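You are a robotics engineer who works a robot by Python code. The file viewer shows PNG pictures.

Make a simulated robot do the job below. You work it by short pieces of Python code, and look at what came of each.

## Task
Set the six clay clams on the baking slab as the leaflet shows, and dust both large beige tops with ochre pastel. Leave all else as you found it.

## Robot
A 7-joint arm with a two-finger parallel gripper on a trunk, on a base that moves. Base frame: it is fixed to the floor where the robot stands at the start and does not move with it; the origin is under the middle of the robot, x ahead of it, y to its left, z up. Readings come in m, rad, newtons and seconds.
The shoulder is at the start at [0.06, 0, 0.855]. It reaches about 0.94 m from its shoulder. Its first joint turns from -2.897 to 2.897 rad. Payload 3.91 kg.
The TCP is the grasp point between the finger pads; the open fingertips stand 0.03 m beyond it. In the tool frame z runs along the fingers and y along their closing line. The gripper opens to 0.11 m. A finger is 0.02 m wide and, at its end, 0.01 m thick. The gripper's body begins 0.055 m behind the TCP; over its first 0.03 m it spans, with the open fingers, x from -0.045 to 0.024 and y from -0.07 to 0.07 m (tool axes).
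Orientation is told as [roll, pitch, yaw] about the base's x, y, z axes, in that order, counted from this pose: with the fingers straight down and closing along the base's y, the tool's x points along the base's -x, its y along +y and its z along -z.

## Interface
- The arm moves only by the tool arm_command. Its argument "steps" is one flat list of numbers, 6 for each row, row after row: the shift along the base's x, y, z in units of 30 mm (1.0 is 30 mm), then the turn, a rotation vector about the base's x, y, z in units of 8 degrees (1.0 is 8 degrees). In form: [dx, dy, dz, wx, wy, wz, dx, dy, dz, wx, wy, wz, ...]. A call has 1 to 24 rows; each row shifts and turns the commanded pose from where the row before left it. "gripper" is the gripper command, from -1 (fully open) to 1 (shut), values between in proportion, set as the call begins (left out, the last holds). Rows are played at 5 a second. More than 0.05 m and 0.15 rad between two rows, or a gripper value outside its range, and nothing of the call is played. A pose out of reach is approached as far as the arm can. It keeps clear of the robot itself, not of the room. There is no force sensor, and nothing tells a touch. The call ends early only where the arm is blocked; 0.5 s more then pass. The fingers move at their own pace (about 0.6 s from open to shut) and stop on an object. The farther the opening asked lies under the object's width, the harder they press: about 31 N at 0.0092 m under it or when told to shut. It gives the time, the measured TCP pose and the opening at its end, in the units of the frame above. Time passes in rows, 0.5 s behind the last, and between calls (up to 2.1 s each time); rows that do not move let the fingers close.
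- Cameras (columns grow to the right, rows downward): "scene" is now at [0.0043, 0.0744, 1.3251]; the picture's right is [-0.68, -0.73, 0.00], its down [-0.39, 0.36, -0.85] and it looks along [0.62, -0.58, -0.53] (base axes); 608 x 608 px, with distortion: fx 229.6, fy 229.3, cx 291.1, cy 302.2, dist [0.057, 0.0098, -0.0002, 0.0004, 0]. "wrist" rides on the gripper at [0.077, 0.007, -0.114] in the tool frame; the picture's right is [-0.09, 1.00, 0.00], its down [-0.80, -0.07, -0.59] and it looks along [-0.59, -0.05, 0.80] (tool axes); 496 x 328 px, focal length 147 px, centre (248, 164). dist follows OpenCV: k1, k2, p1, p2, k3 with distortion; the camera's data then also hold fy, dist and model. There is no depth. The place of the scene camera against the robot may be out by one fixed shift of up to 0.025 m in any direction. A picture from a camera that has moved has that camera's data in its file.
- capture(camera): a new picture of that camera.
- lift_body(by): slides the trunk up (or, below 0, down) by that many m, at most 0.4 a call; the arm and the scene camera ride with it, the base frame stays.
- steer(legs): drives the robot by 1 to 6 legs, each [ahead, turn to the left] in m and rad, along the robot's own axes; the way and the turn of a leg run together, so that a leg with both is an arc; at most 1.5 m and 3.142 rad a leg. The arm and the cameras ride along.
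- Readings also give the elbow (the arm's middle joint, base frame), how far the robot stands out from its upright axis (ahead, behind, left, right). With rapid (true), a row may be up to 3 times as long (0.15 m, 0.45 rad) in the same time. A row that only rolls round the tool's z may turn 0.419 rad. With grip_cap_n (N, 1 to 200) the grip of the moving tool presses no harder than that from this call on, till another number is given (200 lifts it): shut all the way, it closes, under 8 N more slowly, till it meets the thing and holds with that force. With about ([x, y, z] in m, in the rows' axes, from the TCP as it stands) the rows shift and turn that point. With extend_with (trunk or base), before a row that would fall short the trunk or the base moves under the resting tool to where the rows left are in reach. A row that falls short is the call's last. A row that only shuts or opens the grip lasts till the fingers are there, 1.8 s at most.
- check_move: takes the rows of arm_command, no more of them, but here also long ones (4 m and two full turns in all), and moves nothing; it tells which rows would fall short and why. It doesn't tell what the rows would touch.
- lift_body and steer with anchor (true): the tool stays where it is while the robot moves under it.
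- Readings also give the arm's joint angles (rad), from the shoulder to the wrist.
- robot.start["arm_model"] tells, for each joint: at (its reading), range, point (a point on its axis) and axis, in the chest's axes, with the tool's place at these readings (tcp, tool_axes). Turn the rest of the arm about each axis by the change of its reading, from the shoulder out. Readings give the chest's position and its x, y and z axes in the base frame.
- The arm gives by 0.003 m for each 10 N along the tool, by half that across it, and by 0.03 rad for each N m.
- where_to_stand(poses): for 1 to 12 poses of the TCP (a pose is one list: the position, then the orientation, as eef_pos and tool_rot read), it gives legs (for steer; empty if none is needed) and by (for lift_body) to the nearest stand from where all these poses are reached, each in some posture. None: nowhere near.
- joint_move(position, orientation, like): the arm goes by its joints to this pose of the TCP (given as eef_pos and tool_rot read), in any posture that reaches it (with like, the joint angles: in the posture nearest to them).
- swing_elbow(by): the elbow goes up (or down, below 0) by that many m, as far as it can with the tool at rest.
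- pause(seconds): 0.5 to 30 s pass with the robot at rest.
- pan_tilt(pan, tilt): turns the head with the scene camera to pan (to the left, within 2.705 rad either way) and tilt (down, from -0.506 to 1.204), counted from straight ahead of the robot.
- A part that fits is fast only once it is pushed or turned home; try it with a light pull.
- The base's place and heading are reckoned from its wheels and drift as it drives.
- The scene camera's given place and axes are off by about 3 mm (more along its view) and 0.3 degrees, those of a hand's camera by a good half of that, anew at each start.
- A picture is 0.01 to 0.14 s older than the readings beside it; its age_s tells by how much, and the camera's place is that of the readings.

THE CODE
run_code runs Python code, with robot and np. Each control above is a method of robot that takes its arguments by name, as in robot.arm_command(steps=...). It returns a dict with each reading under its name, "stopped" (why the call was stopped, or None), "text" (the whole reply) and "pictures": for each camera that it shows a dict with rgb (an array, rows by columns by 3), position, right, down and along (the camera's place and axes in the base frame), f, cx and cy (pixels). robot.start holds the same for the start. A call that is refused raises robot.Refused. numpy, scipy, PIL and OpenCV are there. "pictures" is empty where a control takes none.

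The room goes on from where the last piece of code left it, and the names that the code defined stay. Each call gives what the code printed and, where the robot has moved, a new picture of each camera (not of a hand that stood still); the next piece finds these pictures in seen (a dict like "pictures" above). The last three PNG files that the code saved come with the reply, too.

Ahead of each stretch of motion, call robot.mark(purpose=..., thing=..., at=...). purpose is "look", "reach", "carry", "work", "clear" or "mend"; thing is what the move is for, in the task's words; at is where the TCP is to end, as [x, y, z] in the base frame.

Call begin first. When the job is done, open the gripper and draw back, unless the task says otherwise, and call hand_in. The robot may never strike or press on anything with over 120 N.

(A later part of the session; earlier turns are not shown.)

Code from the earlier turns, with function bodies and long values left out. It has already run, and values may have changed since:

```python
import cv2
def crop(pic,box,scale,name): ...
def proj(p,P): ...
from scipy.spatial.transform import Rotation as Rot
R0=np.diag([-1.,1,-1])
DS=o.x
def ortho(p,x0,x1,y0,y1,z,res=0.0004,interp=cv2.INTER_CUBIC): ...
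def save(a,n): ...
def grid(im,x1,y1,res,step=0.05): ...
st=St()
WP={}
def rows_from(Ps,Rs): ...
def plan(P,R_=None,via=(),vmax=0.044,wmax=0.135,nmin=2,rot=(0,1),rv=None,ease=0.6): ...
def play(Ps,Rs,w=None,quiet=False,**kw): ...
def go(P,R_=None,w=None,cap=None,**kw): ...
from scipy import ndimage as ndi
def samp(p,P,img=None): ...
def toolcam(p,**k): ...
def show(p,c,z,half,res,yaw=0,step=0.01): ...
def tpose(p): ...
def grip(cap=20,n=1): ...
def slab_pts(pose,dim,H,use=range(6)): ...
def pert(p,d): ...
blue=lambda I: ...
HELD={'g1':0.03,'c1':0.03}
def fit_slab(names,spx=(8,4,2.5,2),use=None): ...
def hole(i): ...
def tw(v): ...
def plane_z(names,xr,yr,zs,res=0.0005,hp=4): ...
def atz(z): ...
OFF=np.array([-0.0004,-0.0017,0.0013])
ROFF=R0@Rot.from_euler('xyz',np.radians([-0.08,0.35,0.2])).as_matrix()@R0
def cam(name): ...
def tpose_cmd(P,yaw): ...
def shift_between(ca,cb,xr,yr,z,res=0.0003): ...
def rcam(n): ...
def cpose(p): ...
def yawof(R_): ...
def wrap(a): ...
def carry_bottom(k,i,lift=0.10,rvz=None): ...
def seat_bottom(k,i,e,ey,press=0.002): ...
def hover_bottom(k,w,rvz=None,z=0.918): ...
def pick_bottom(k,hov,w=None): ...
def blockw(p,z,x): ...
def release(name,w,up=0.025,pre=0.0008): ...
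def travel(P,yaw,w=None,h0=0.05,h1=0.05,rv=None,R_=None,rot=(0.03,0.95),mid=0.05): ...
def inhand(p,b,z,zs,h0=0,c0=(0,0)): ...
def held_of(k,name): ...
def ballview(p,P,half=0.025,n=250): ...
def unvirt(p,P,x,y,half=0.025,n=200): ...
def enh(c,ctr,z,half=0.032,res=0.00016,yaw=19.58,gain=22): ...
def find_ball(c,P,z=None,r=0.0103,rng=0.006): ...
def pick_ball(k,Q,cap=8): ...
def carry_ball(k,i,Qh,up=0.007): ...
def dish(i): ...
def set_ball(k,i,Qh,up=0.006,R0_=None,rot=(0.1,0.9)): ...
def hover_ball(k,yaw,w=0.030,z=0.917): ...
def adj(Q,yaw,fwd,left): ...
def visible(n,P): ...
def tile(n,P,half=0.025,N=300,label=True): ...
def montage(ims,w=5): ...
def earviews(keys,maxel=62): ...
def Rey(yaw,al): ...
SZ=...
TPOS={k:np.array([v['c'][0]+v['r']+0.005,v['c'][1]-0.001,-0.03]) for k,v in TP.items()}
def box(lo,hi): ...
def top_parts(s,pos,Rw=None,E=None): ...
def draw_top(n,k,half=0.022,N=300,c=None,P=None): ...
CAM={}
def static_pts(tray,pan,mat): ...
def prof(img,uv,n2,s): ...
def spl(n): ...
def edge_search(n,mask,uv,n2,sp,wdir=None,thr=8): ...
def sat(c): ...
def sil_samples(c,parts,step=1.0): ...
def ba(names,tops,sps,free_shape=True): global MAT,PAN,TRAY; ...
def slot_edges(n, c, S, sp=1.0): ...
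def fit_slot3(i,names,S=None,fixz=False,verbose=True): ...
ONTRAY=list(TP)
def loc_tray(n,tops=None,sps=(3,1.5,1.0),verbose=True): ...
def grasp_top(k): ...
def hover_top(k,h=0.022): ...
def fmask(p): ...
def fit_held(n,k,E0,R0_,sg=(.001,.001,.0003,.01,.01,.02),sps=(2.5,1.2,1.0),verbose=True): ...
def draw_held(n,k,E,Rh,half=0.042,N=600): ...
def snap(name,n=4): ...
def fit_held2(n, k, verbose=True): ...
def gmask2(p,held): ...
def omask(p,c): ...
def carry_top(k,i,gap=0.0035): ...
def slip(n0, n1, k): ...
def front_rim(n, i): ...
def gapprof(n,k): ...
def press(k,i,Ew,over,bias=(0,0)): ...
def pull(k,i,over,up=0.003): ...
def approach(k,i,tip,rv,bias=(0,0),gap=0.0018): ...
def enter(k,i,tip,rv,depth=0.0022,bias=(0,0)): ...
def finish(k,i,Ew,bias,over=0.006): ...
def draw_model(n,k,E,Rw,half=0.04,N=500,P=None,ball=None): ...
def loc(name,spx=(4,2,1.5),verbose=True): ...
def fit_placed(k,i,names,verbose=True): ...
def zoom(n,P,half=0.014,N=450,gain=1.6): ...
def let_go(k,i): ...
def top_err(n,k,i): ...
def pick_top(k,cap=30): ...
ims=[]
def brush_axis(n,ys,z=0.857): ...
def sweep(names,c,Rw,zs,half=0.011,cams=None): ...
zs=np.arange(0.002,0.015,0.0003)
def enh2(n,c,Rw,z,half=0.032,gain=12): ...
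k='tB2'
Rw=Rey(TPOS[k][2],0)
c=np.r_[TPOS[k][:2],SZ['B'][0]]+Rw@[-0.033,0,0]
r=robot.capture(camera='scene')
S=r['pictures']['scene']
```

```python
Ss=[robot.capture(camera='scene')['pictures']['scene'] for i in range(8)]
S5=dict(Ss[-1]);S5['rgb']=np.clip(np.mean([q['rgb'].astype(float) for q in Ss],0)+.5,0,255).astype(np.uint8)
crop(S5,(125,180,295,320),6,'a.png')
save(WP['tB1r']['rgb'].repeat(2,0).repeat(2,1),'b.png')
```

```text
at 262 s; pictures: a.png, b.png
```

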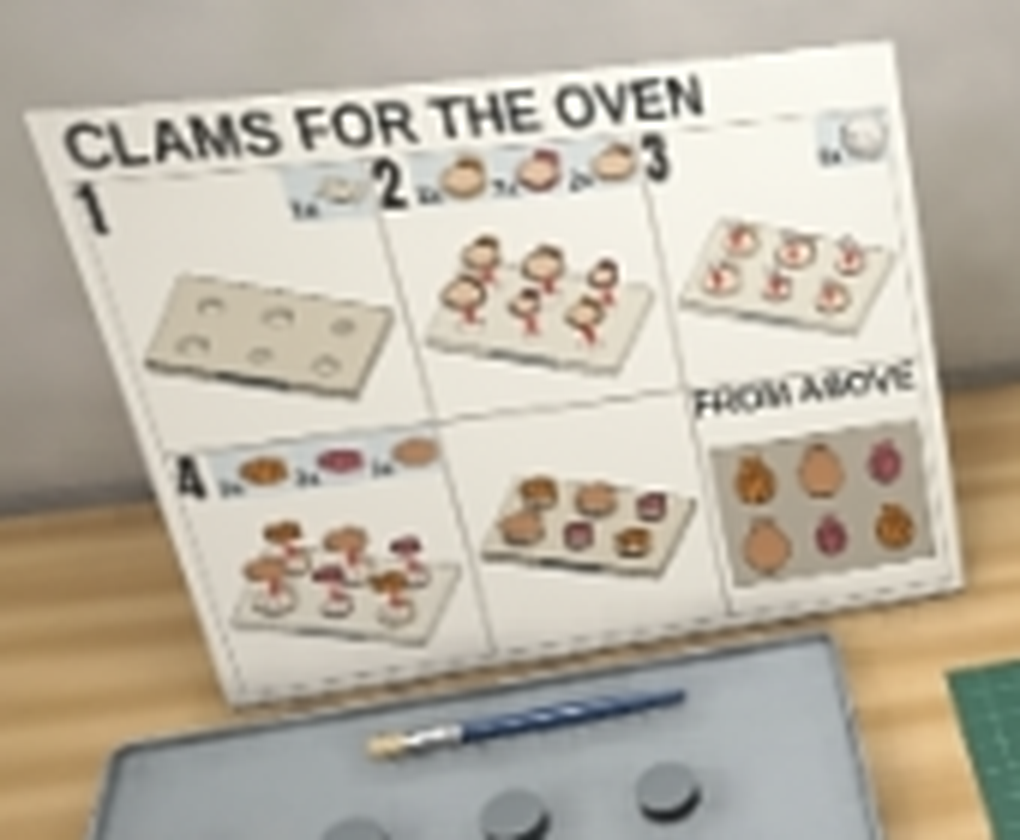

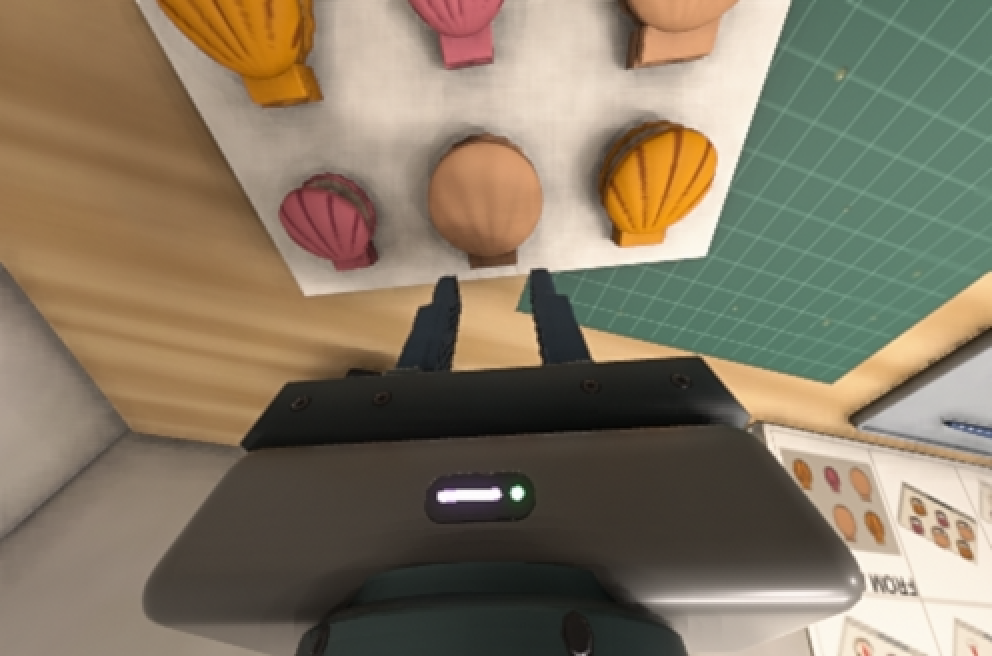

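```python
print(st.r['joint angles'])
print([ (j['range']) for j in robot.start['arm_model']['joints']] if 'joints' in robot.start['arm_model'] else robot.start['arm_model'])
def Rh(yaw,pitch=0.,roll=0.): return Rot.from_euler('xyz',np.radians([roll,pitch,yaw])).as_matrix()   # hand frame in world
def cmdR(H): return H@R0@ROFF.T
Hg=Rh(-92,20);tipc=np.array([0.8431,0.150,0.8569]);Pgr=tipc+Hg@[0,0,0.0335]
print(Pgr)
TIP0=np.array([-0.072,0,-0.059])
poses=[(Pgr+[0,0,0.04],Hg),(Pgr,Hg),(Pgr+[0,0,0.05],Hg)]
for tp,H_ in (([0.6198,0.2093,0.865],Rh(-30,-20)),([0.6242,-0.3981,0.895],Rh(19.6,-20)),([0.7331,-0.4502,0.895],Rh(19.6,-20))):
    poses.append((np.array(tp)-H_@TIP0,H_))
c=robot.check_move(steps=rows_from([p-OFF for p,h in poses],[cmdR(h) for p,h in poses]));print(c['text'])
```

```text
[0.845, 0.623, 0.311, 1.541, -0.209, 1.007, -0.82]
{'at': [0.19181, -0.29461, -0.47752, 1.87256, -0.13387, 1.53257, -0.6463], 'range': [[-2.86234, 2.86234], [-1.46608, 2.05949], [-2.56563, 2.56563], [0.03491, 2.56563], [-2.86234, 2.86234], [-2.00713, 2.00713], [-3.00197, 3.00197]], 'point': [[0.06, 0.0, -0.1599], [0.06, 0.0, 0.0001], [0.0275, 0.0063, 0.1092], [-0.0201, -0.0022, 0.3734], [0.0674, -0.0745, 0.4066], [0.2572, -0.2177, 0.3975], [0.2572, -0.2177, 0.3275]], 'axis': [[0.0, 0.0, -1.0], [0.1906, 0.9817, 0.0], [-0.285, 0.0553, 0.9569], [0.601, 0.788, 0.1334], [0.7977, -0.6019, -0.0382], [0.6023, 0.7983, 0.0], [0.0, 0.0, -1.0]], 'slides': [False, False, False, False, False, False, False], 'tcp': [0.2572, -0.2177, 0.1925], 'tool_axes': [[-1.0, 0.0, 0.0], [0.0, 1.0, 0.0], [0.0, 0.0, -1.0]]}
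[0.84270013 0.1385493  0.8883797 ]
every row is in reach
at 262 s; pictures: scene, wrist
```

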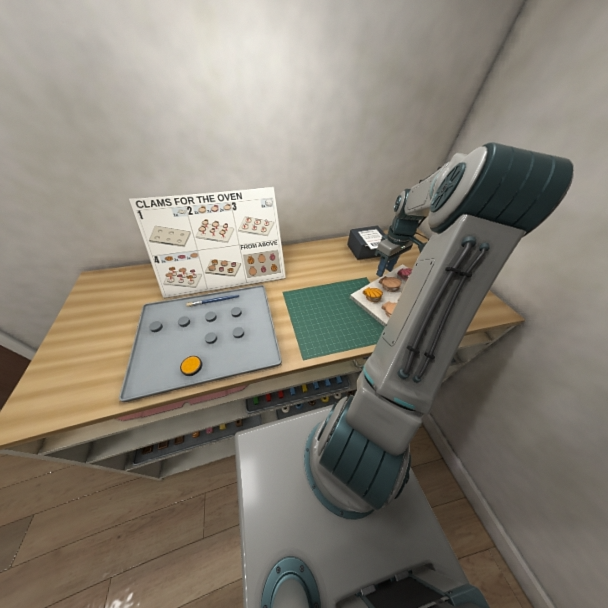

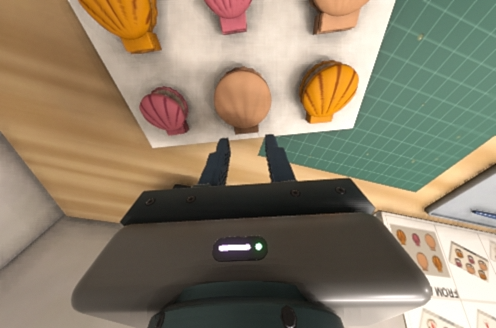

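```python
Ph=Pgr+[0,0,0.032]
robot.mark(purpose="reach", thing="brush", at=[float(x) for x in Pgr])
Pg=Ph-OFF
r=go(Pg,cmdR(Hg),via=[st.P+[0,0,0.06],0.5*(st.P+Pg)+[-0.02,0,0.06],Pg+[-0.005,-0.01,0.06]],rot=(0.04,0.92),w=0.024)
p=snap('brv');save(p['rgb'].repeat(2,0).repeat(2,1),'a.png')
print(tpose(p)[0],cpose(p)[0],Rot.from_matrix(tpose(p)[1]@R0.T).as_euler('xyz',degrees=True))
```

```text
t 266.1 n 18 eef [0.8427, 0.1395, 0.9209] err mm [-0.4 -0.7  1.8] mrad [ 0.  2. -2.] w 0.0237 q [-0.178, 0.602, 0.213, 1.637, 0.281, 0.808, 1.752] stop None
[0.84425047 0.13988981 0.92037708] [0.8434753  0.13921956 0.92037839] [-3.02693476e-02  1.97561896e+01 -9.23782399e+01]
at 266 s; pictures: scene, wrist, a.png
```

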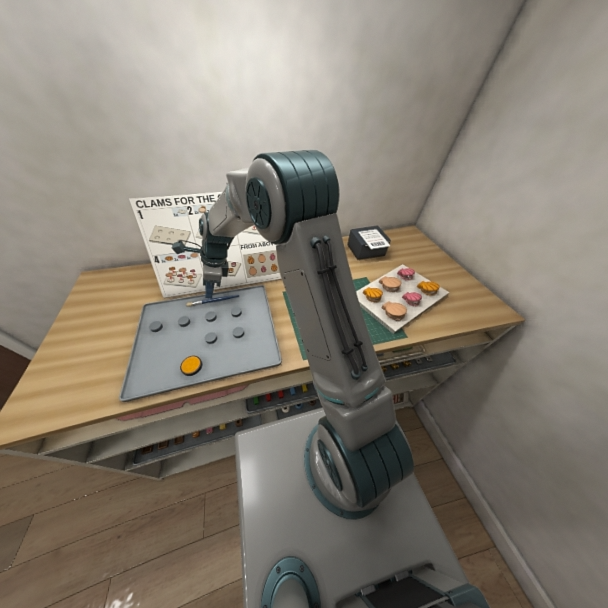

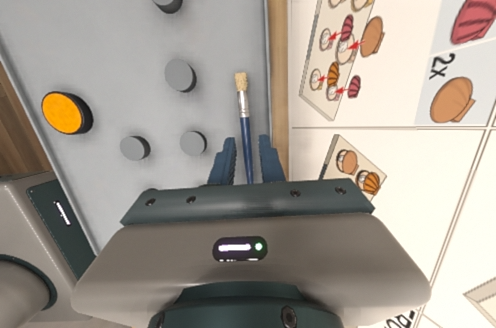

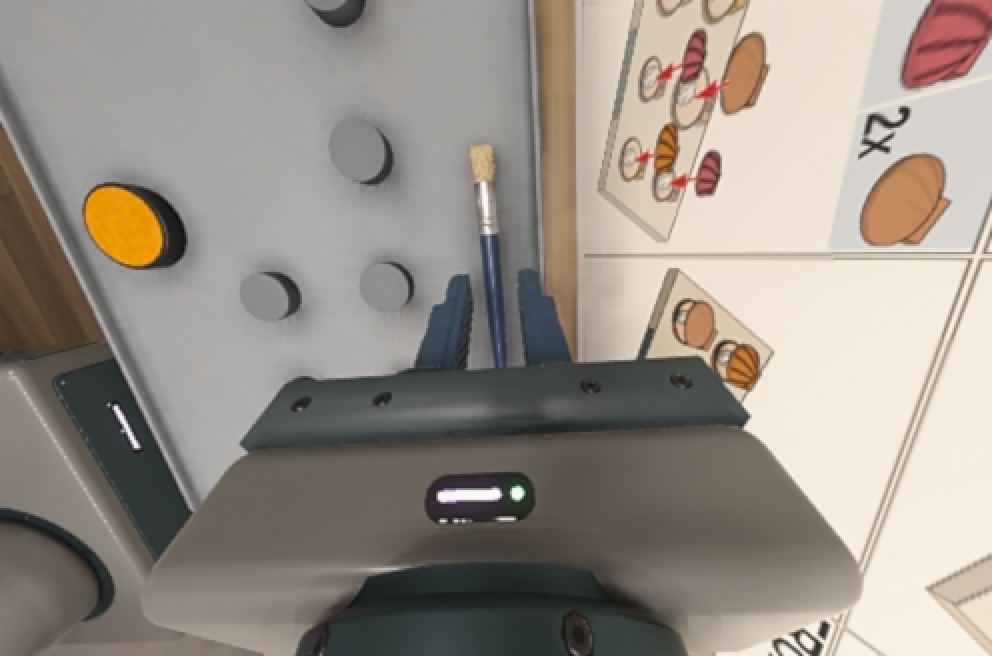

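```python
print(ONTRAY)
try:
    Pt,Rt=loc_tray('brv',tops=[])
except Exception as e: print('ERR',e)
CAM['brv0']=cam('brv')
def brush_axis2(c,ys,z=0.8575):
    out=[]
    for y in ys:
        xs=np.linspace(0.833,0.855,221);P=np.stack([np.tile(xs,(5,1)),np.full((5,221),y)+np.linspace(-.002,.002,5)[:,None],np.full((5,221),z)],-1)
        I=samp(c,P).mean(0);F=-(I[:,0]);g=ndi.gaussian_filter1d(F,4,order=1);out.append((y,round((xs[g.argmax()]+xs[g.argmin()])/2,4),round(xs[g.argmin()]-xs[g.argmax()],4)))
    return out
for c in (cam('brv'),WP['brv'].get('cam2')):
    print(brush_axis2(c,[0.17,0.16,0.15,0.14,0.12,0.10,0.08]))
im=show(cam('brv'),[0.843,0.17],0.8575,0.07,0.00015,0);save(im,'a.png')
```

```text
[]
loc_tray brv 69 d [-0.8  0.4  1.8 -0.2 -6.9  0.2] res 0.09 TCP [0.8435 0.1395 0.9222]
[(0.17, np.float64(0.8418), np.float64(-0.0023)), (0.16, np.float64(0.8416), np.float64(-0.0022)), (0.15, np.float64(0.8415), np.float64(-0.0024)), (0.14, np.float64(0.8413), np.float64(0.0112)), (0.12, np.float64(0.8372), np.float64(0.0044)), (0.1, np.float64(0.8368), np.float64(0.0033)), (0.08, np.float64(0.8372), np.float64(-0.0017))]
[(0.17, np.float64(0.8422), np.float64(-0.0024)), (0.16, np.float64(0.842), np.float64(-0.0023)), (0.15, np.float64(0.8419), np.float64(-0.0024)), (0.14, np.float64(0.8417), np.float64(0.0114)), (0.12, np.float64(0.8376), np.float64(0.0045)), (0.1, np.float64(0.8372), np.float64(0.0033)), (0.08, np.float64(0.8376), np.float64(-0.0016))]
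at 266 s; pictures: a.png
```

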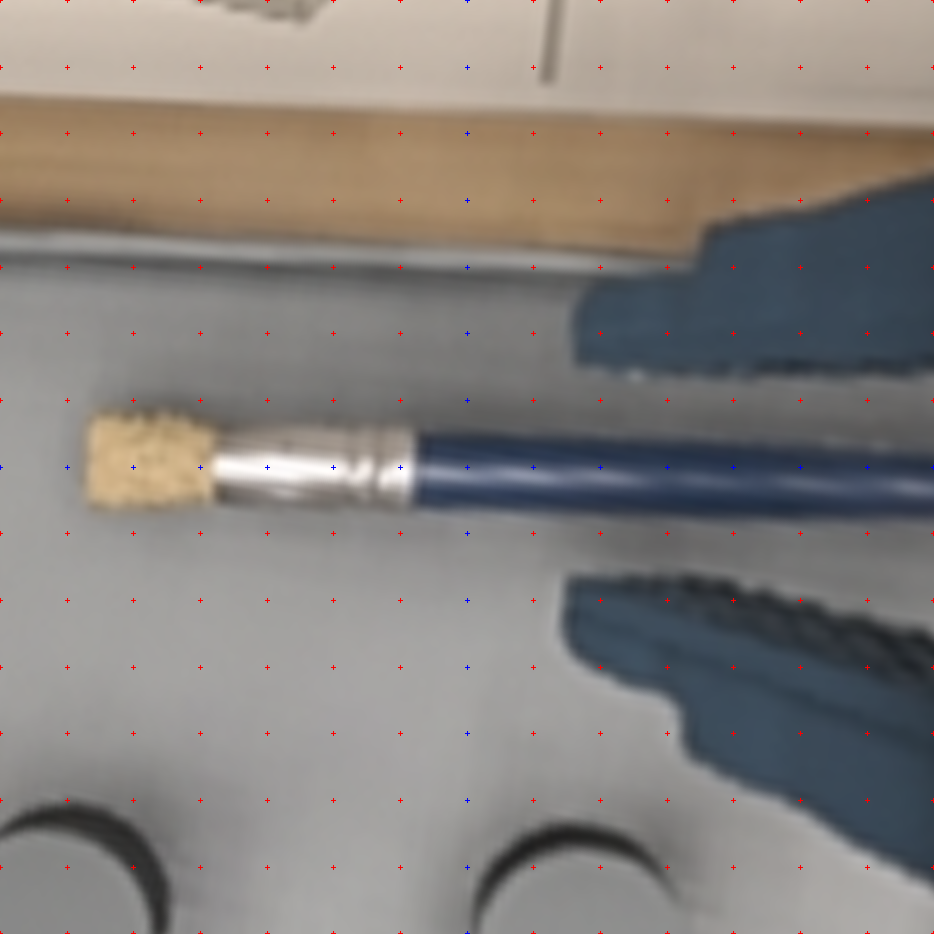

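```python
Pgr=Pgr+[-0.0021,0,-0.0003]
Pg=Pgr-OFF
r=go(Pg,cmdR(Hg),via=[np.r_[Pg[:2],Pg[2]+0.018]],vmax=0.012)
p=snap('brg');save(p['rgb'].repeat(2,0).repeat(2,1),'a.png')
print(tpose(p)[0],cpose(p)[0],Rot.from_matrix(tpose(p)[1]@R0.T).as_euler('xyz',degrees=True))
Pt,Rt=loc_tray('brg',tops=[])
im=show(cam('brg'),[0.843,0.17],0.8575,0.07,0.00015,0);save(im,'b.png')
```

```text
t 267.5 n 4 eef [0.8411, 0.1397, 0.8872] err mm [ 0.1 -0.5  0.4] mrad [ 2.  1. -1.] w 0.0237 q [-0.176, 0.646, 0.215, 1.67, 0.291, 0.735, 1.724] stop None
[0.8420872  0.13997794 0.88874127] [0.84134366 0.13926362 0.88841048] [ 5.63652213e-02  1.98016028e+01 -9.22758440e+01]
loc_tray brg 52 d [-0.5  0.7  0.4  0.9 -3.3 -0.5] res 0.08 TCP [0.8413 0.1401 0.8888]
at 268 s; pictures: scene, wrist, a.png, b.png
```

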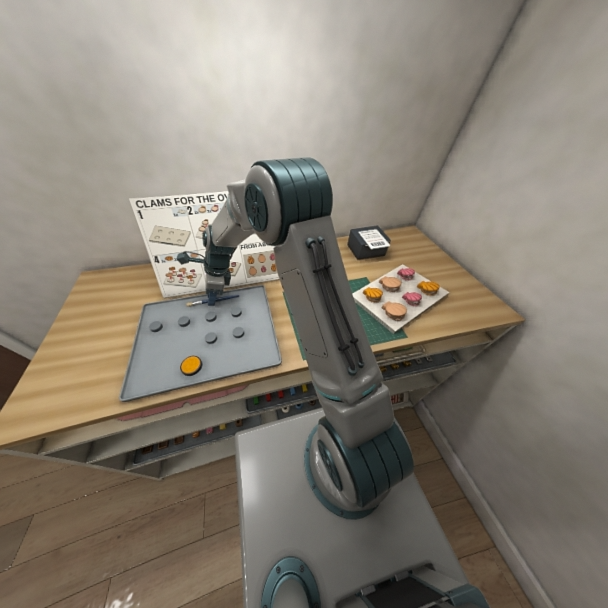

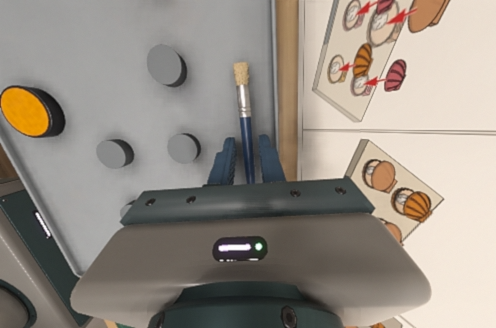

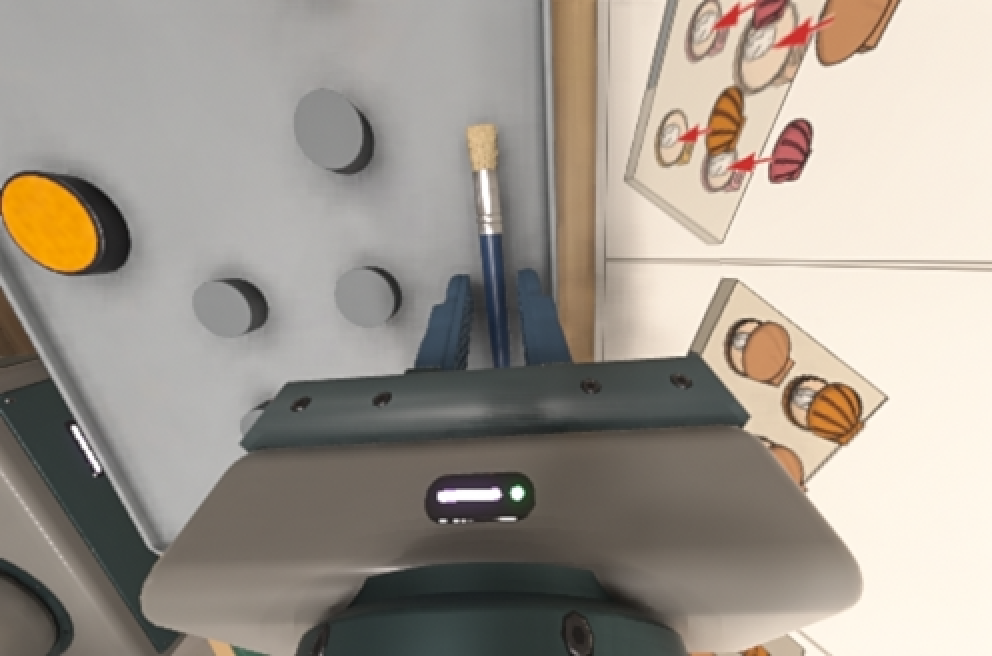

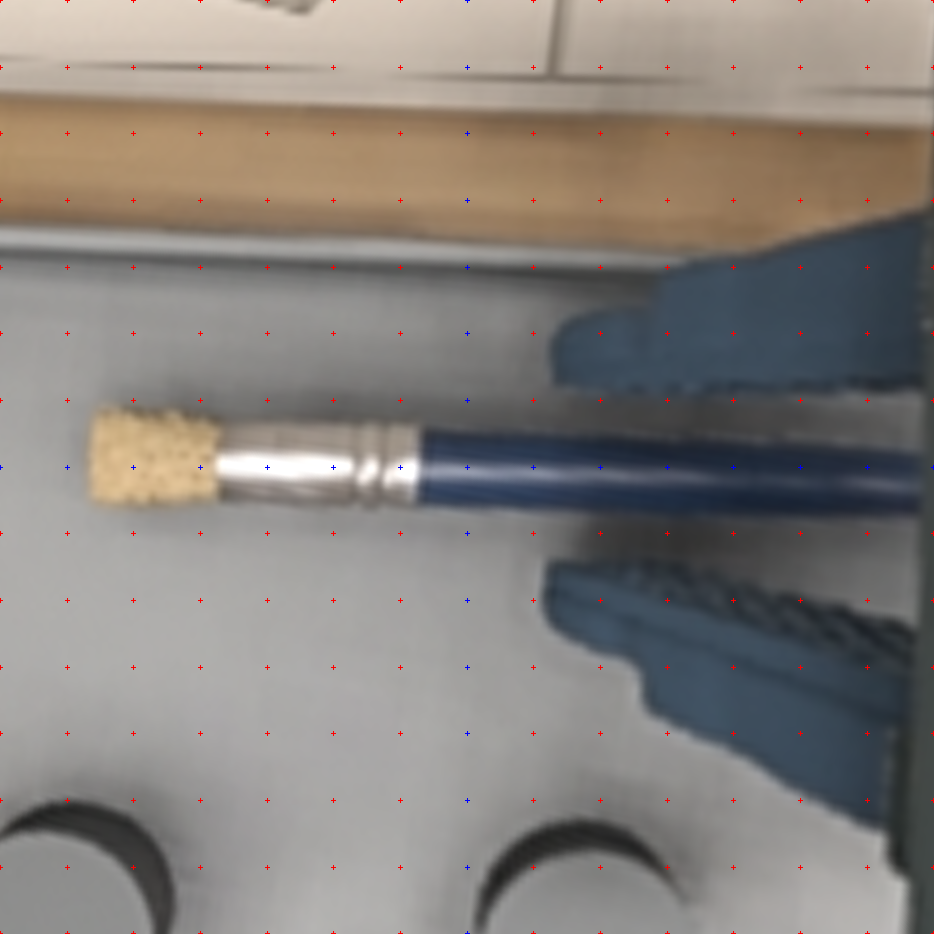

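```python
Pgr=Pgr+[0,0,-0.0014];Pg=Pgr-OFF
r=play([Pg],[st.R],w=0.0,grip_cap_n=30)
if r['grip_width']>0.0125: r=grip(30)
p=snap('brc');print(p['w'])
PGR_CMD=st.P.copy();RGR_CMD=st.R.copy()
save(p['rgb'][40:200,170:330].repeat(5,0).repeat(5,1),'a.png')
```

```text
t 268.2 n 1 eef [0.8402, 0.139, 0.8878] err mm [-0.8 -1.2  2.4] mrad [ 2.  1. -1.] w 0.0108 q [-0.176, 0.649, 0.216, 1.669, 0.291, 0.735, 1.723] stop None
0.0108
at 268 s; pictures: scene, wrist, a.png
```

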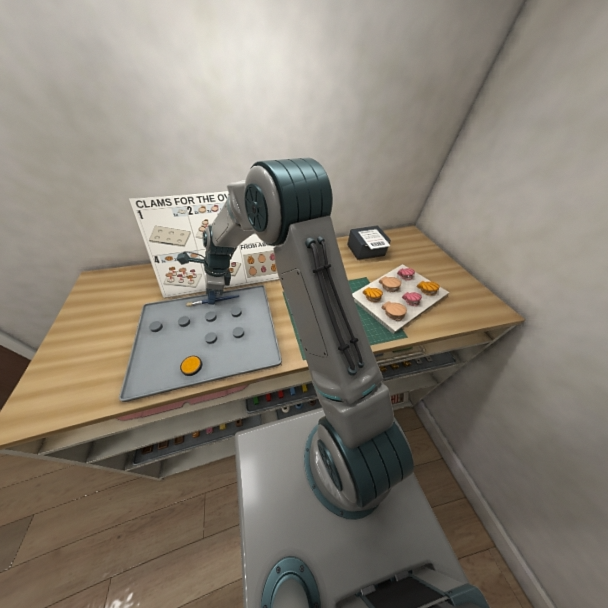

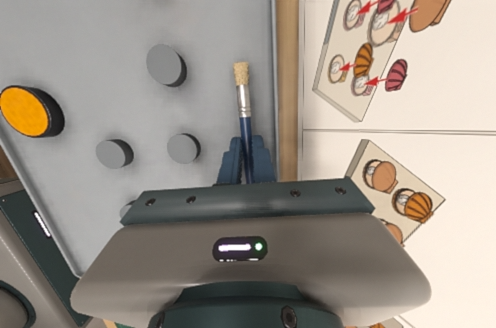

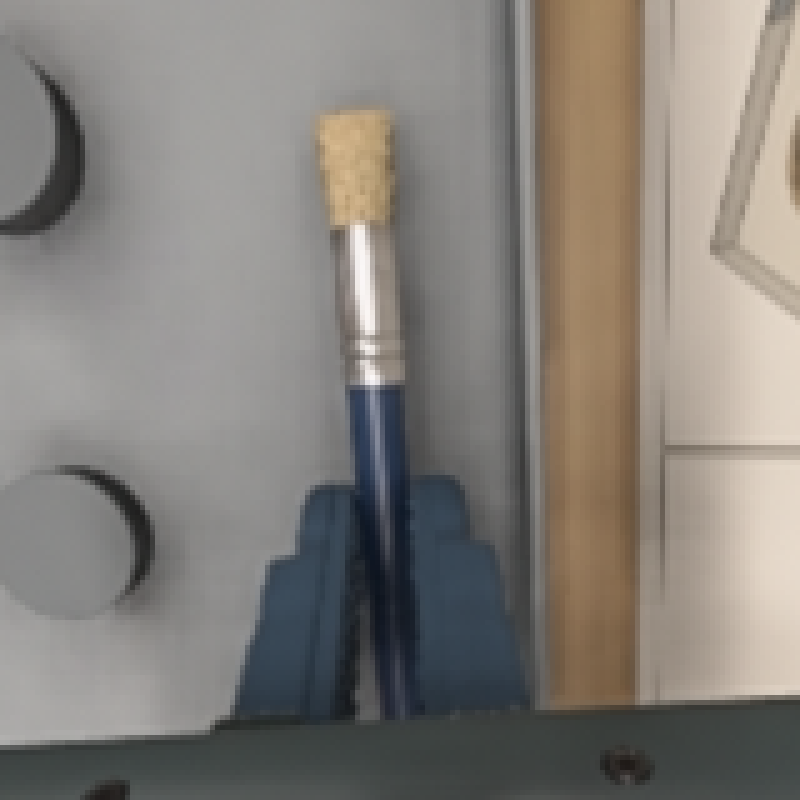

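```python
Pt,Rt=loc_tray('brc',tops=[]);print(tpose(WP['brc'])[0],tpose(WP['brg'])[0])
# image shift of background between the two pictures
a=WP['brg']['rgb'].astype(np.float32).mean(-1);b=WP['brc']['rgb'].astype(np.float32).mean(-1)
for box_ in ((0,80,70,145),(140,35,195,95),(300,0,420,120),(370,140,440,200)):
    x0,y0,x1,y1=box_;w_=np.eye(2,3,dtype=np.float32);cv2.findTransformECC(a[y0:y1,x0:x1],b[y0:y1,x0:x1],w_,cv2.MOTION_TRANSLATION);print(box_,np.round(w_[:,2],2))
c=WP['brc']['cam2'];Hh=Rt@R0.T
im=show(c,[0.843,0.20],0.8575,0.035,0.00008,0);save(im,'a.png')
for nm_,X in (('tip',[0.8443,0.2275,0.8575]),('bristle root',[0.8437,0.208,0.8575]),('ferrule end',[0.8428,0.1775,0.8575]),('grip',[0.8418,0.148,0.8575])):
    print(nm_,np.round(Hh.T@(np.array(X)-Pt),4),np.round(proj(c,X),1))
```

```text
loc_tray brc 53 d [-0.7  0.4  0.8  0.7 -3.   0. ] res 0.07 TCP [0.8416 0.1402 0.8879]
[0.84305539 0.14084414 0.88762567] [0.8420872  0.13997794 0.88874127]
(0, 80, 70, 145) [-0.69 -0.08]
(140, 35, 195, 95) [-0.2  -0.13]
(300, 0, 420, 120) [ 0.64 -0.32]
(370, 140, 440, 200) [0.92 0.45]
tip [-0.0717 -0.0006 -0.0585] [[239.2  61.8]]
bristle root [-0.0534 -0.0004 -0.0518] [[241.3  84.8]]
ferrule end [-0.0247 -0.0002 -0.0414] [[244.4 117.3]]
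grip [ 0.003  -0.0001 -0.0313] [[246.9 145.5]]
at 268 s; pictures: a.png
```

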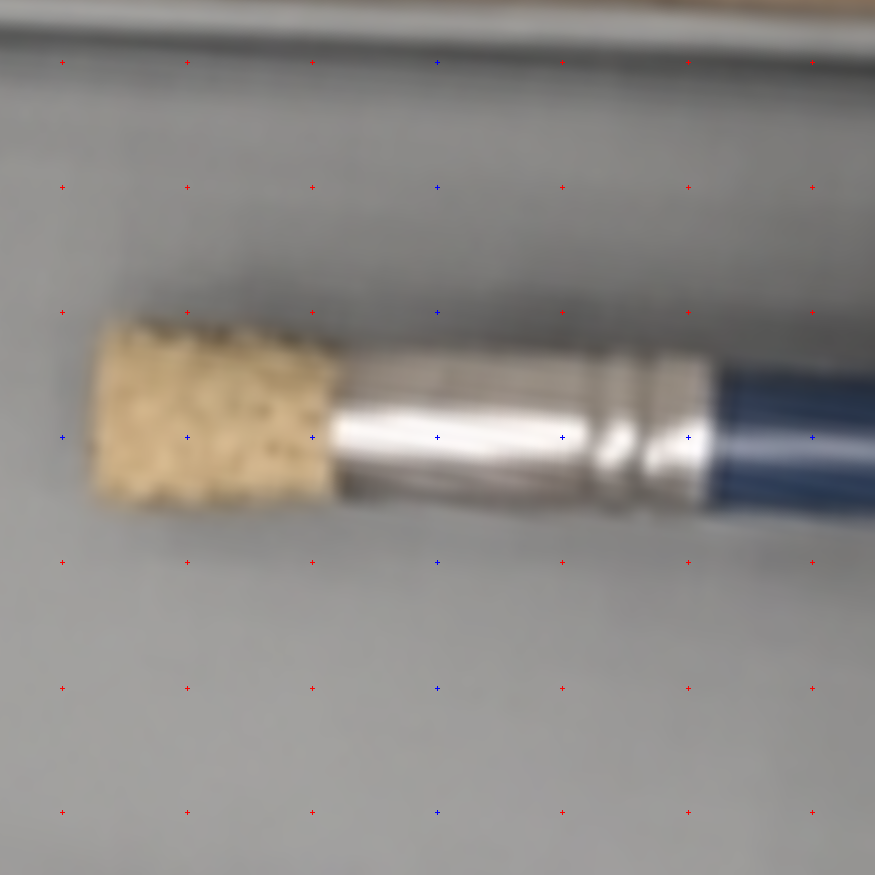

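```python
TIP=np.array([-0.0717,-0.0006,-0.0585])
PANC=np.array([0.6198,0.2093,0.8649])
def tipcmd(T,H,tip=None): return np.array(T)-H@(TIP if tip is None else tip)-OFF
Hp=Rh(-30,-20)
Pg=tipcmd(PANC+[0,0,0.018],Hp)
robot.mark(purpose="carry", thing="brush to the ochre pastel", at=[float(x) for x in Pg])
Ps,Rs=plan(Pg,cmdR(Hp),via=[st.P+[0,0,0.07],0.5*(st.P+Pg)+[0,0,0.07],Pg+[0,0,0.04]],rot=(0.12,0.95))
for P_,R_ in zip(Ps,Rs):
    H_=R_@ROFF@R0.T;print(np.round(P_,3),'tip',np.round(P_+OFF+H_@TIP,3),'butt',np.round(P_+OFF+H_@[0.092,0,0.001],3))
```

```text
[0.84  0.141 0.898] tip [0.842 0.226 0.869] butt [0.836 0.052 0.869]
[0.835 0.142 0.914] tip [0.837 0.227 0.884] butt [0.832 0.053 0.884]
[0.824 0.145 0.931] tip [0.819 0.228 0.896] butt [0.831 0.055 0.908]
[0.81  0.148 0.946] tip [0.797 0.228 0.905] butt [0.827 0.058 0.928]
[0.794 0.153 0.958] tip [0.774 0.228 0.911] butt [0.821 0.064 0.947]
[0.776 0.157 0.967] tip [0.75  0.227 0.915] butt [0.812 0.071 0.963]
[0.757 0.162 0.975] tip [0.726 0.225 0.918] butt [0.802 0.081 0.978]
[0.738 0.168 0.981] tip [0.703 0.223 0.918] butt [0.791 0.091 0.99 ]
[0.718 0.173 0.984] tip [0.68  0.22  0.917] butt [0.778 0.103 1.001]
[0.698 0.178 0.985] tip [0.658 0.216 0.913] butt [0.764 0.117 1.008]
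[0.679 0.183 0.982] tip [0.637 0.212 0.906] butt [0.75  0.131 1.011]
[0.665 0.187 0.973] tip [0.624 0.208 0.895] butt [0.739 0.142 1.006]
[0.662 0.188 0.961] tip [0.62  0.209 0.883] butt [0.736 0.143 0.995]
at 268 s; pictures: none, as the robot has not moved
```

```python
r=play(Ps,Rs)
p=snap('pn0');save(p['rgb'][20:200,150:350].repeat(5,0).repeat(5,1),'a.png')
def scene(n=6):
    Ss=[robot.capture(camera='scene')['pictures']['scene'] for i in range(n)]
    S=dict(Ss[-1]);S['rgb']=np.clip(np.mean([q['rgb'].astype(float) for q in Ss],0)+.5,0,255).astype(np.uint8);return S
SC={'pn0':scene()};crop(SC['pn0'],(160,290,260,390),9,'b.png')
```

```text
t 271.3 n 13 eef [0.6629, 0.1879, 0.962] err mm [1.4 0.1 0.9] mrad [-7.  3. -7.] w 0.0108 q [-0.7, 0.272, 0.201, 2.037, -0.548, 0.857, 1.768] stop None
at 271 s; pictures: scene, wrist, a.png, b.png
```

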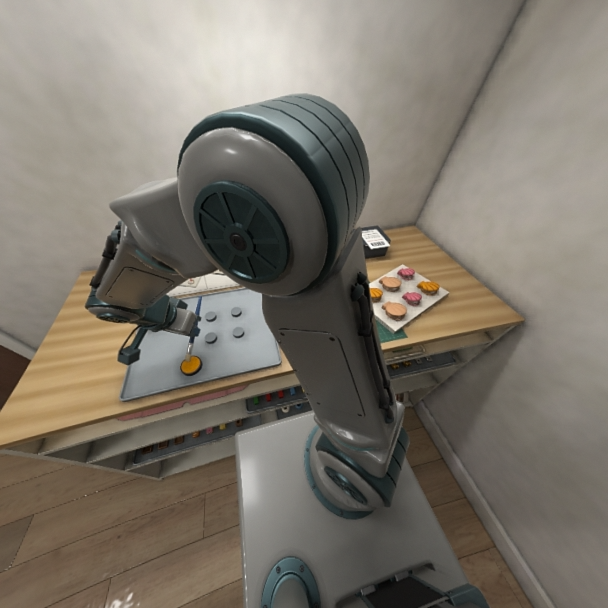

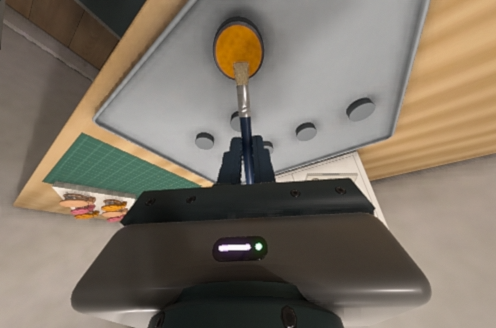

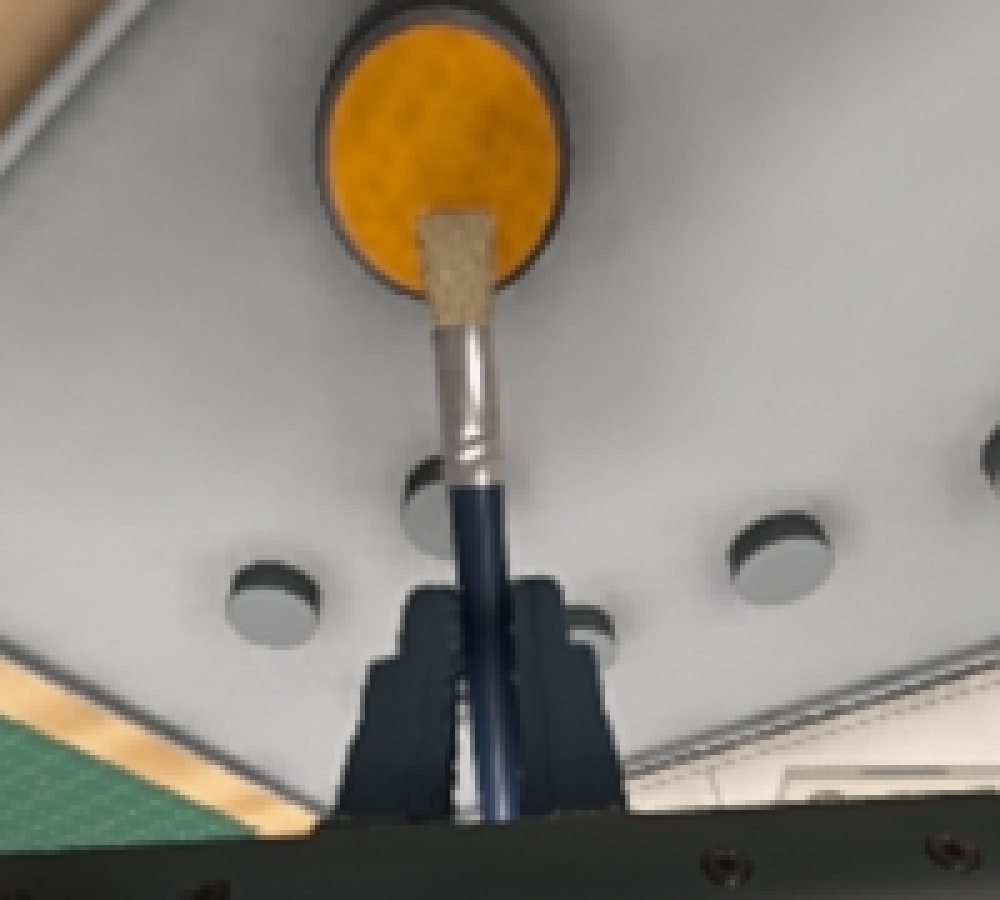

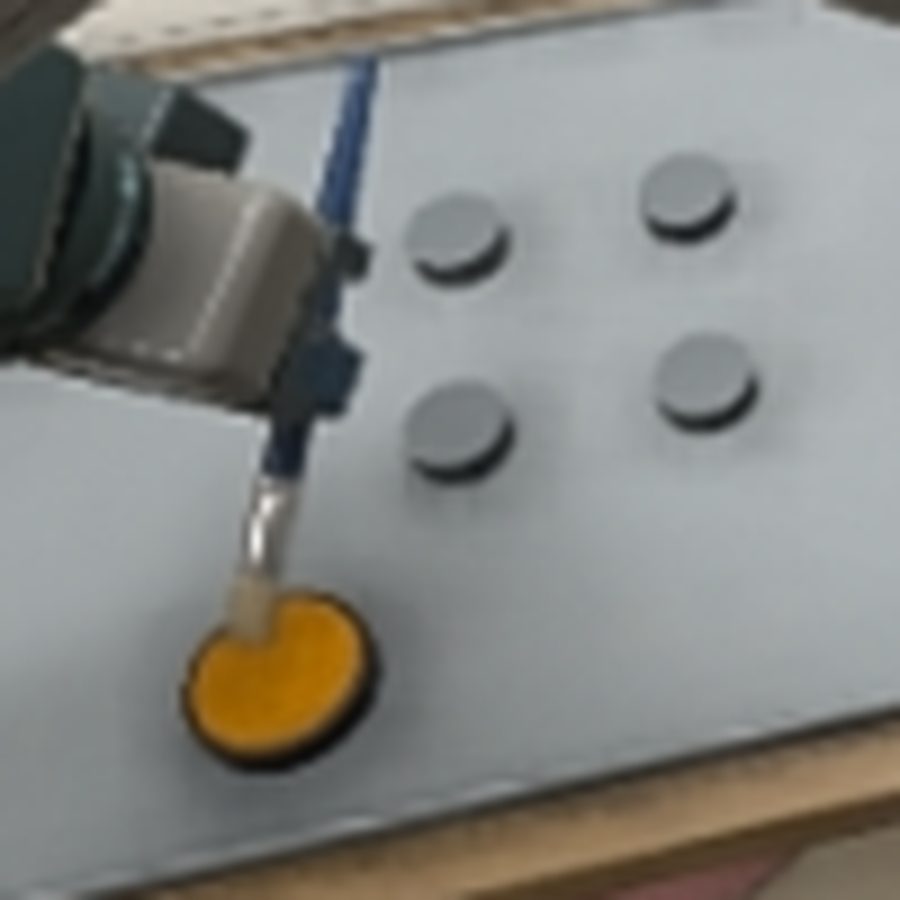

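```python
HELD['pn0']=0
def tipw(n,tip=None):
    p=WP[n];return p['Pt']+p['Rt']@R0.T@(TIP if tip is None else tip)
Pt,Rt=loc_tray('pn0',tops=[]);print('tip',tipw('pn0'),tipw('pn0')-PANC, 'nominal', cpose(WP['pn0'])[0])
def brush_shift(n,ref='brc'):
    # ferrule end and bristle end rows in the wrist picture
    out=[]
    for m in (ref,n):
        c=toolcam(WP[m]);d=np.array([-np.cos(np.radians(20)),0,-np.sin(np.radians(20))]);s=np.linspace(-0.06,0.01,701)
        P=TIP+s[None,:,None]*d+np.linspace(-.004,.004,9)[:,None,None]*np.array([0,1.,0]);I=samp(c,P).mean(0)
        g=np.linalg.norm(ndi.gaussian_filter1d(I,4,axis=0,order=1),axis=1)
        out.append([round(1000*s[(s>a)&(s<b)][g[(s>a)&(s<b)].argmax()],1) for a,b in((-0.056,-0.046),(-0.024,-0.015),(-0.006,0.008))])
    print('edges mm',out)
brush_shift('pn0')
Ss=dict(SC['pn0']);print(DS)
```

```text
loc_tray pn0 135 d [-1.3  0.8 -0.6 -2.6 -3.6 -1.3] res 0.09 TCP [0.6605 0.1878 0.9622]
tip [0.61970155 0.21072435 0.88235523] [-9.84524556e-05  1.42435052e-03  1.74552330e-02] nominal [0.661636   0.18727357 0.96231065]
edges mm [[np.float64(-49.3), np.float64(-18.7), np.float64(-0.2)], [np.float64(-49.4), np.float64(-19.2), np.float64(-0.5)]]
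[-0.00375714 -0.00250609 -0.01247929]
at 271 s; pictures: none, as the robot has not moved
```

```python
DPAN=np.array([0.0,-0.0012,0.0005])   # correction from the picture
ux=Rh(-30)@[1,0,0];uy=Rh(-30)@[0,1,0];ez=np.array([0,0,1.])
def panP(a,b,h): return tipcmd(PANC+DPAN+a*ux+b*uy+h*ez,Hp)
robot.mark(purpose="work", thing="load the brush with ochre pastel", at=[float(x) for x in panP(0.009,0,0.0005)])
Ps=[panP(-0.005,0,0.011),panP(-0.009,0,0.004),panP(-0.009,0,0.001),panP(-0.004,0,0.0005),panP(0.003,0,0.0005),panP(0.009,0,0.0005)]
r=play(Ps,[st.R]*len(Ps))
p=snap('pn1');Pt,Rt=loc_tray('pn1',tops=[]);print('tip-pan',np.round((tipw('pn1')-PANC)*1000,1));brush_shift('pn1')
save(np.concatenate([WP[n]['rgb'][15:135,195:290].repeat(6,0).repeat(6,1) for n in('pn0','pn1')],1),'a.png')
SC['pn1']=scene();crop(SC['pn1'],(165,325,225,385),15,'b.png')
```

```text
t 272.9 n 6 eef [0.6697, 0.1824, 0.945] err mm [0.4 0.3 0.9] mrad [-3.  4. -3.] w 0.0108 q [-0.691, 0.304, 0.187, 2.051, -0.569, 0.81, 1.777] stop None
loc_tray pn1 130 d [-1.8  1.5 -0.8 -1.6 -2.1 -1.3] res 0.09 TCP [0.6683 0.1825 0.9448]
tip-pan [ 7.5 -3.6  0.3]
edges mm [[np.float64(-49.3), np.float64(-18.7), np.float64(-0.2)], [np.float64(-49.5), np.float64(-18.5), np.float64(4.5)]]
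at 273 s; pictures: scene, wrist, a.png, b.png
```

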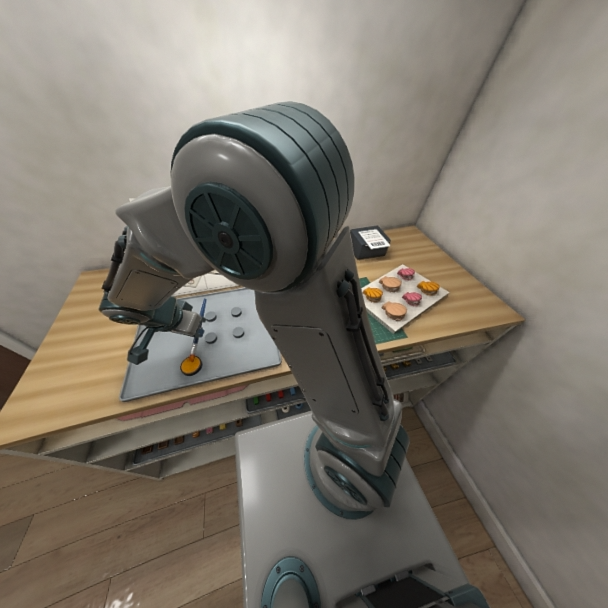

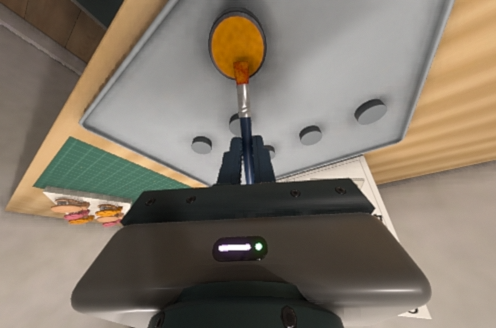

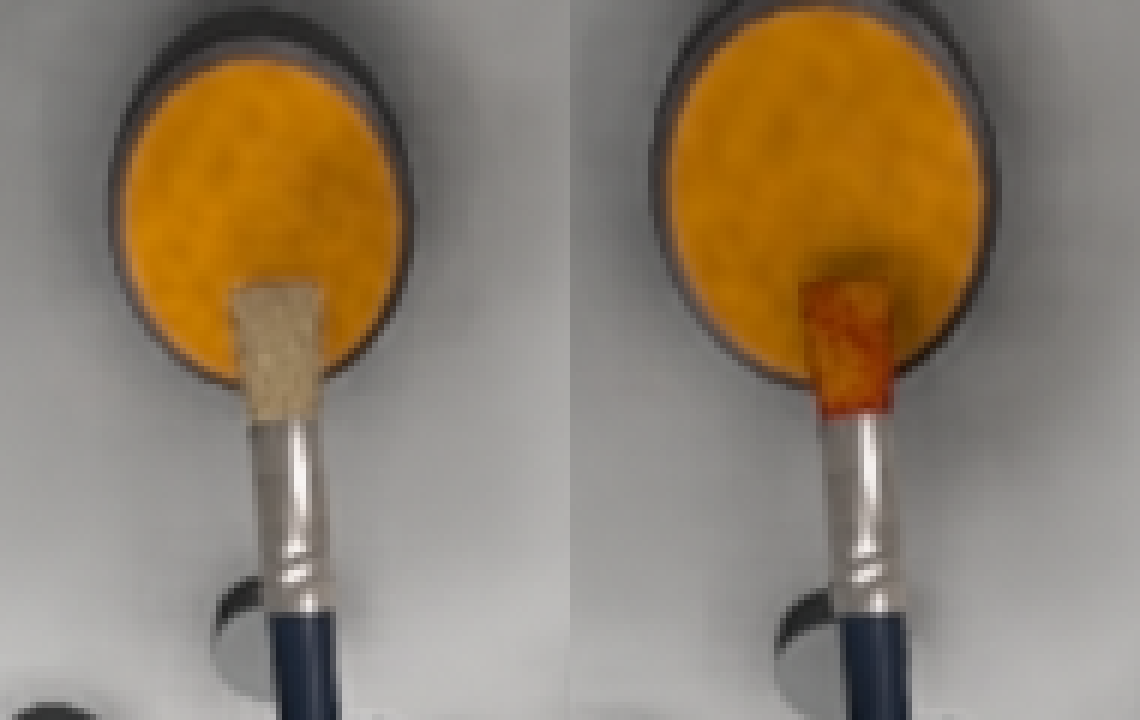

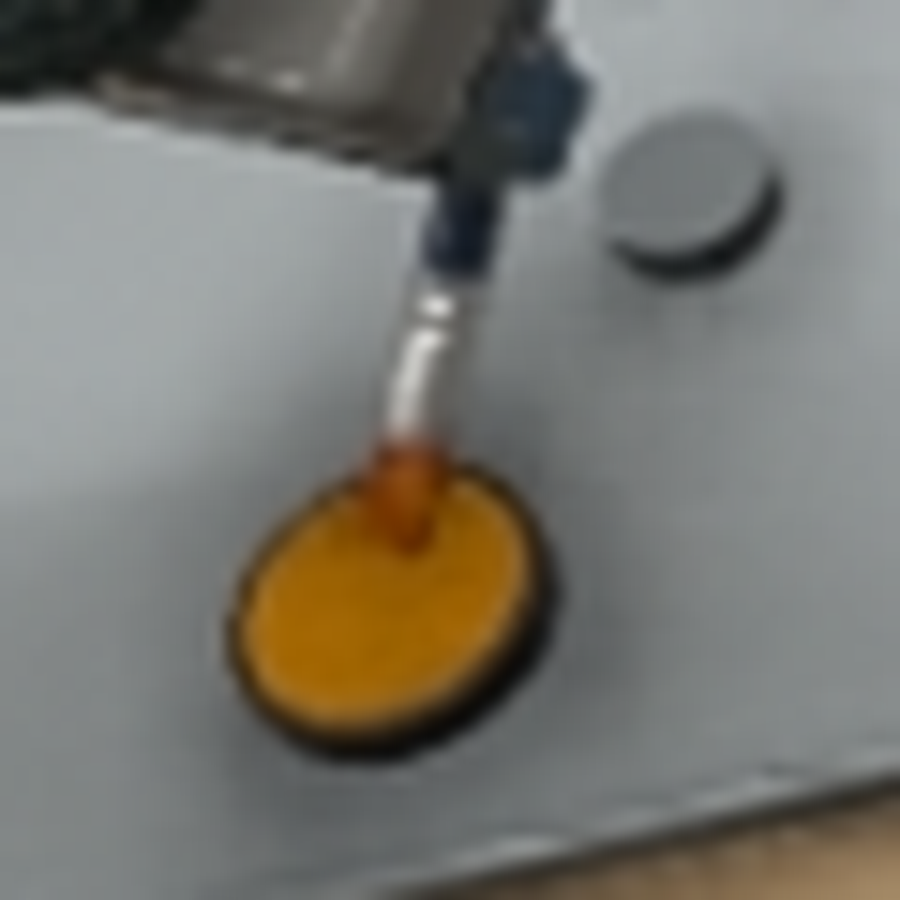

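```python
Ps=[panP(0.002,0.002,0.0002),panP(-0.006,0.003,0.0),panP(-0.010,0.0,0.0),panP(-0.005,-0.003,-0.0003),panP(0.003,-0.002,-0.0005),panP(0.009,0,-0.0005)]
r=play(Ps,[st.R]*len(Ps))
p=snap('pn2');Pt,Rt=loc_tray('pn2',tops=[]);print('tip-pan',np.round((tipw('pn2')-PANC)*1000,1),'rpy',Rot.from_matrix(Rt@R0.T).as_euler('xyz',degrees=True),Rot.from_matrix(WP['pn1']['Rt']@R0.T).as_euler('xyz',degrees=True));brush_shift('pn2')
def bcol(n):
    a=WP[n]['rgb'].astype(float);return np.round(a[66:81,237:245].mean((0,1)),1)
for n in('pn0','pn1','pn2'): print(n,bcol(n),WP[n]['rgb'][100:110,270:290].mean((0,1)).round(1))
save(np.concatenate([WP[n]['rgb'][5:135,195:290].repeat(6,0).repeat(6,1) for n in('pn1','pn2')],1),'a.png')
SC['pn2']=scene();save(np.concatenate([cv2.resize(SC[n]['rgb'][335:385,168:213],None,fx=9,fy=9,interpolation=cv2.INTER_CUBIC) for n in('pn0','pn1','pn2')],1),'b.png')
for n in('pn1','pn2'):
    a=SC['pn0']['rgb'].astype(np.float32).mean(-1)[364:382,174:208];b=SC[n]['rgb'].astype(np.float32).mean(-1)[364:382,174:208]
    w_=np.eye(2,3,dtype=np.float32);cv2.findTransformECC(a,b,w_,cv2.MOTION_TRANSLATION,(3,100,1e-6),None,1);print(n,np.round(w_[:,2],2))
```

```text
t 274.6 n 6 eef [0.6691, 0.184, 0.9445] err mm [-0.2  1.9  1.4] mrad [-4.  6. -6.] w 0.0108 q [-0.654, 0.307, 0.229, 2.053, -0.592, 0.813, 1.796] stop None
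loc_tray pn2 128 d [-1.3  1.3 -0.8 -2.3 -3.  -1.2] res 0.09 TCP [0.6681 0.1822 0.944 ]
tip-pan [ 7.4 -4.  -0.7] rpy [ -0.09812877 -20.34093358 -30.26581154] [ -0.08071622 -20.19903551 -30.24223987]
edges mm [[np.float64(-49.3), np.float64(-18.7), np.float64(-0.2)], [np.float64(-49.6), np.float64(-18.4), np.float64(4.6)]]
pn0 [149.6 126.7  93.1] [173.8 172.3 170.5]
pn1 [139.   63.8   2.7] [159.7 158.1 156.2]
pn2 [139.9  64.6   2.6] [159.3 157.6 155.8]
pn1 [-0.04 -0.05]
pn2 [0.06 0.01]
at 275 s; pictures: scene, wrist, a.png, b.png
```

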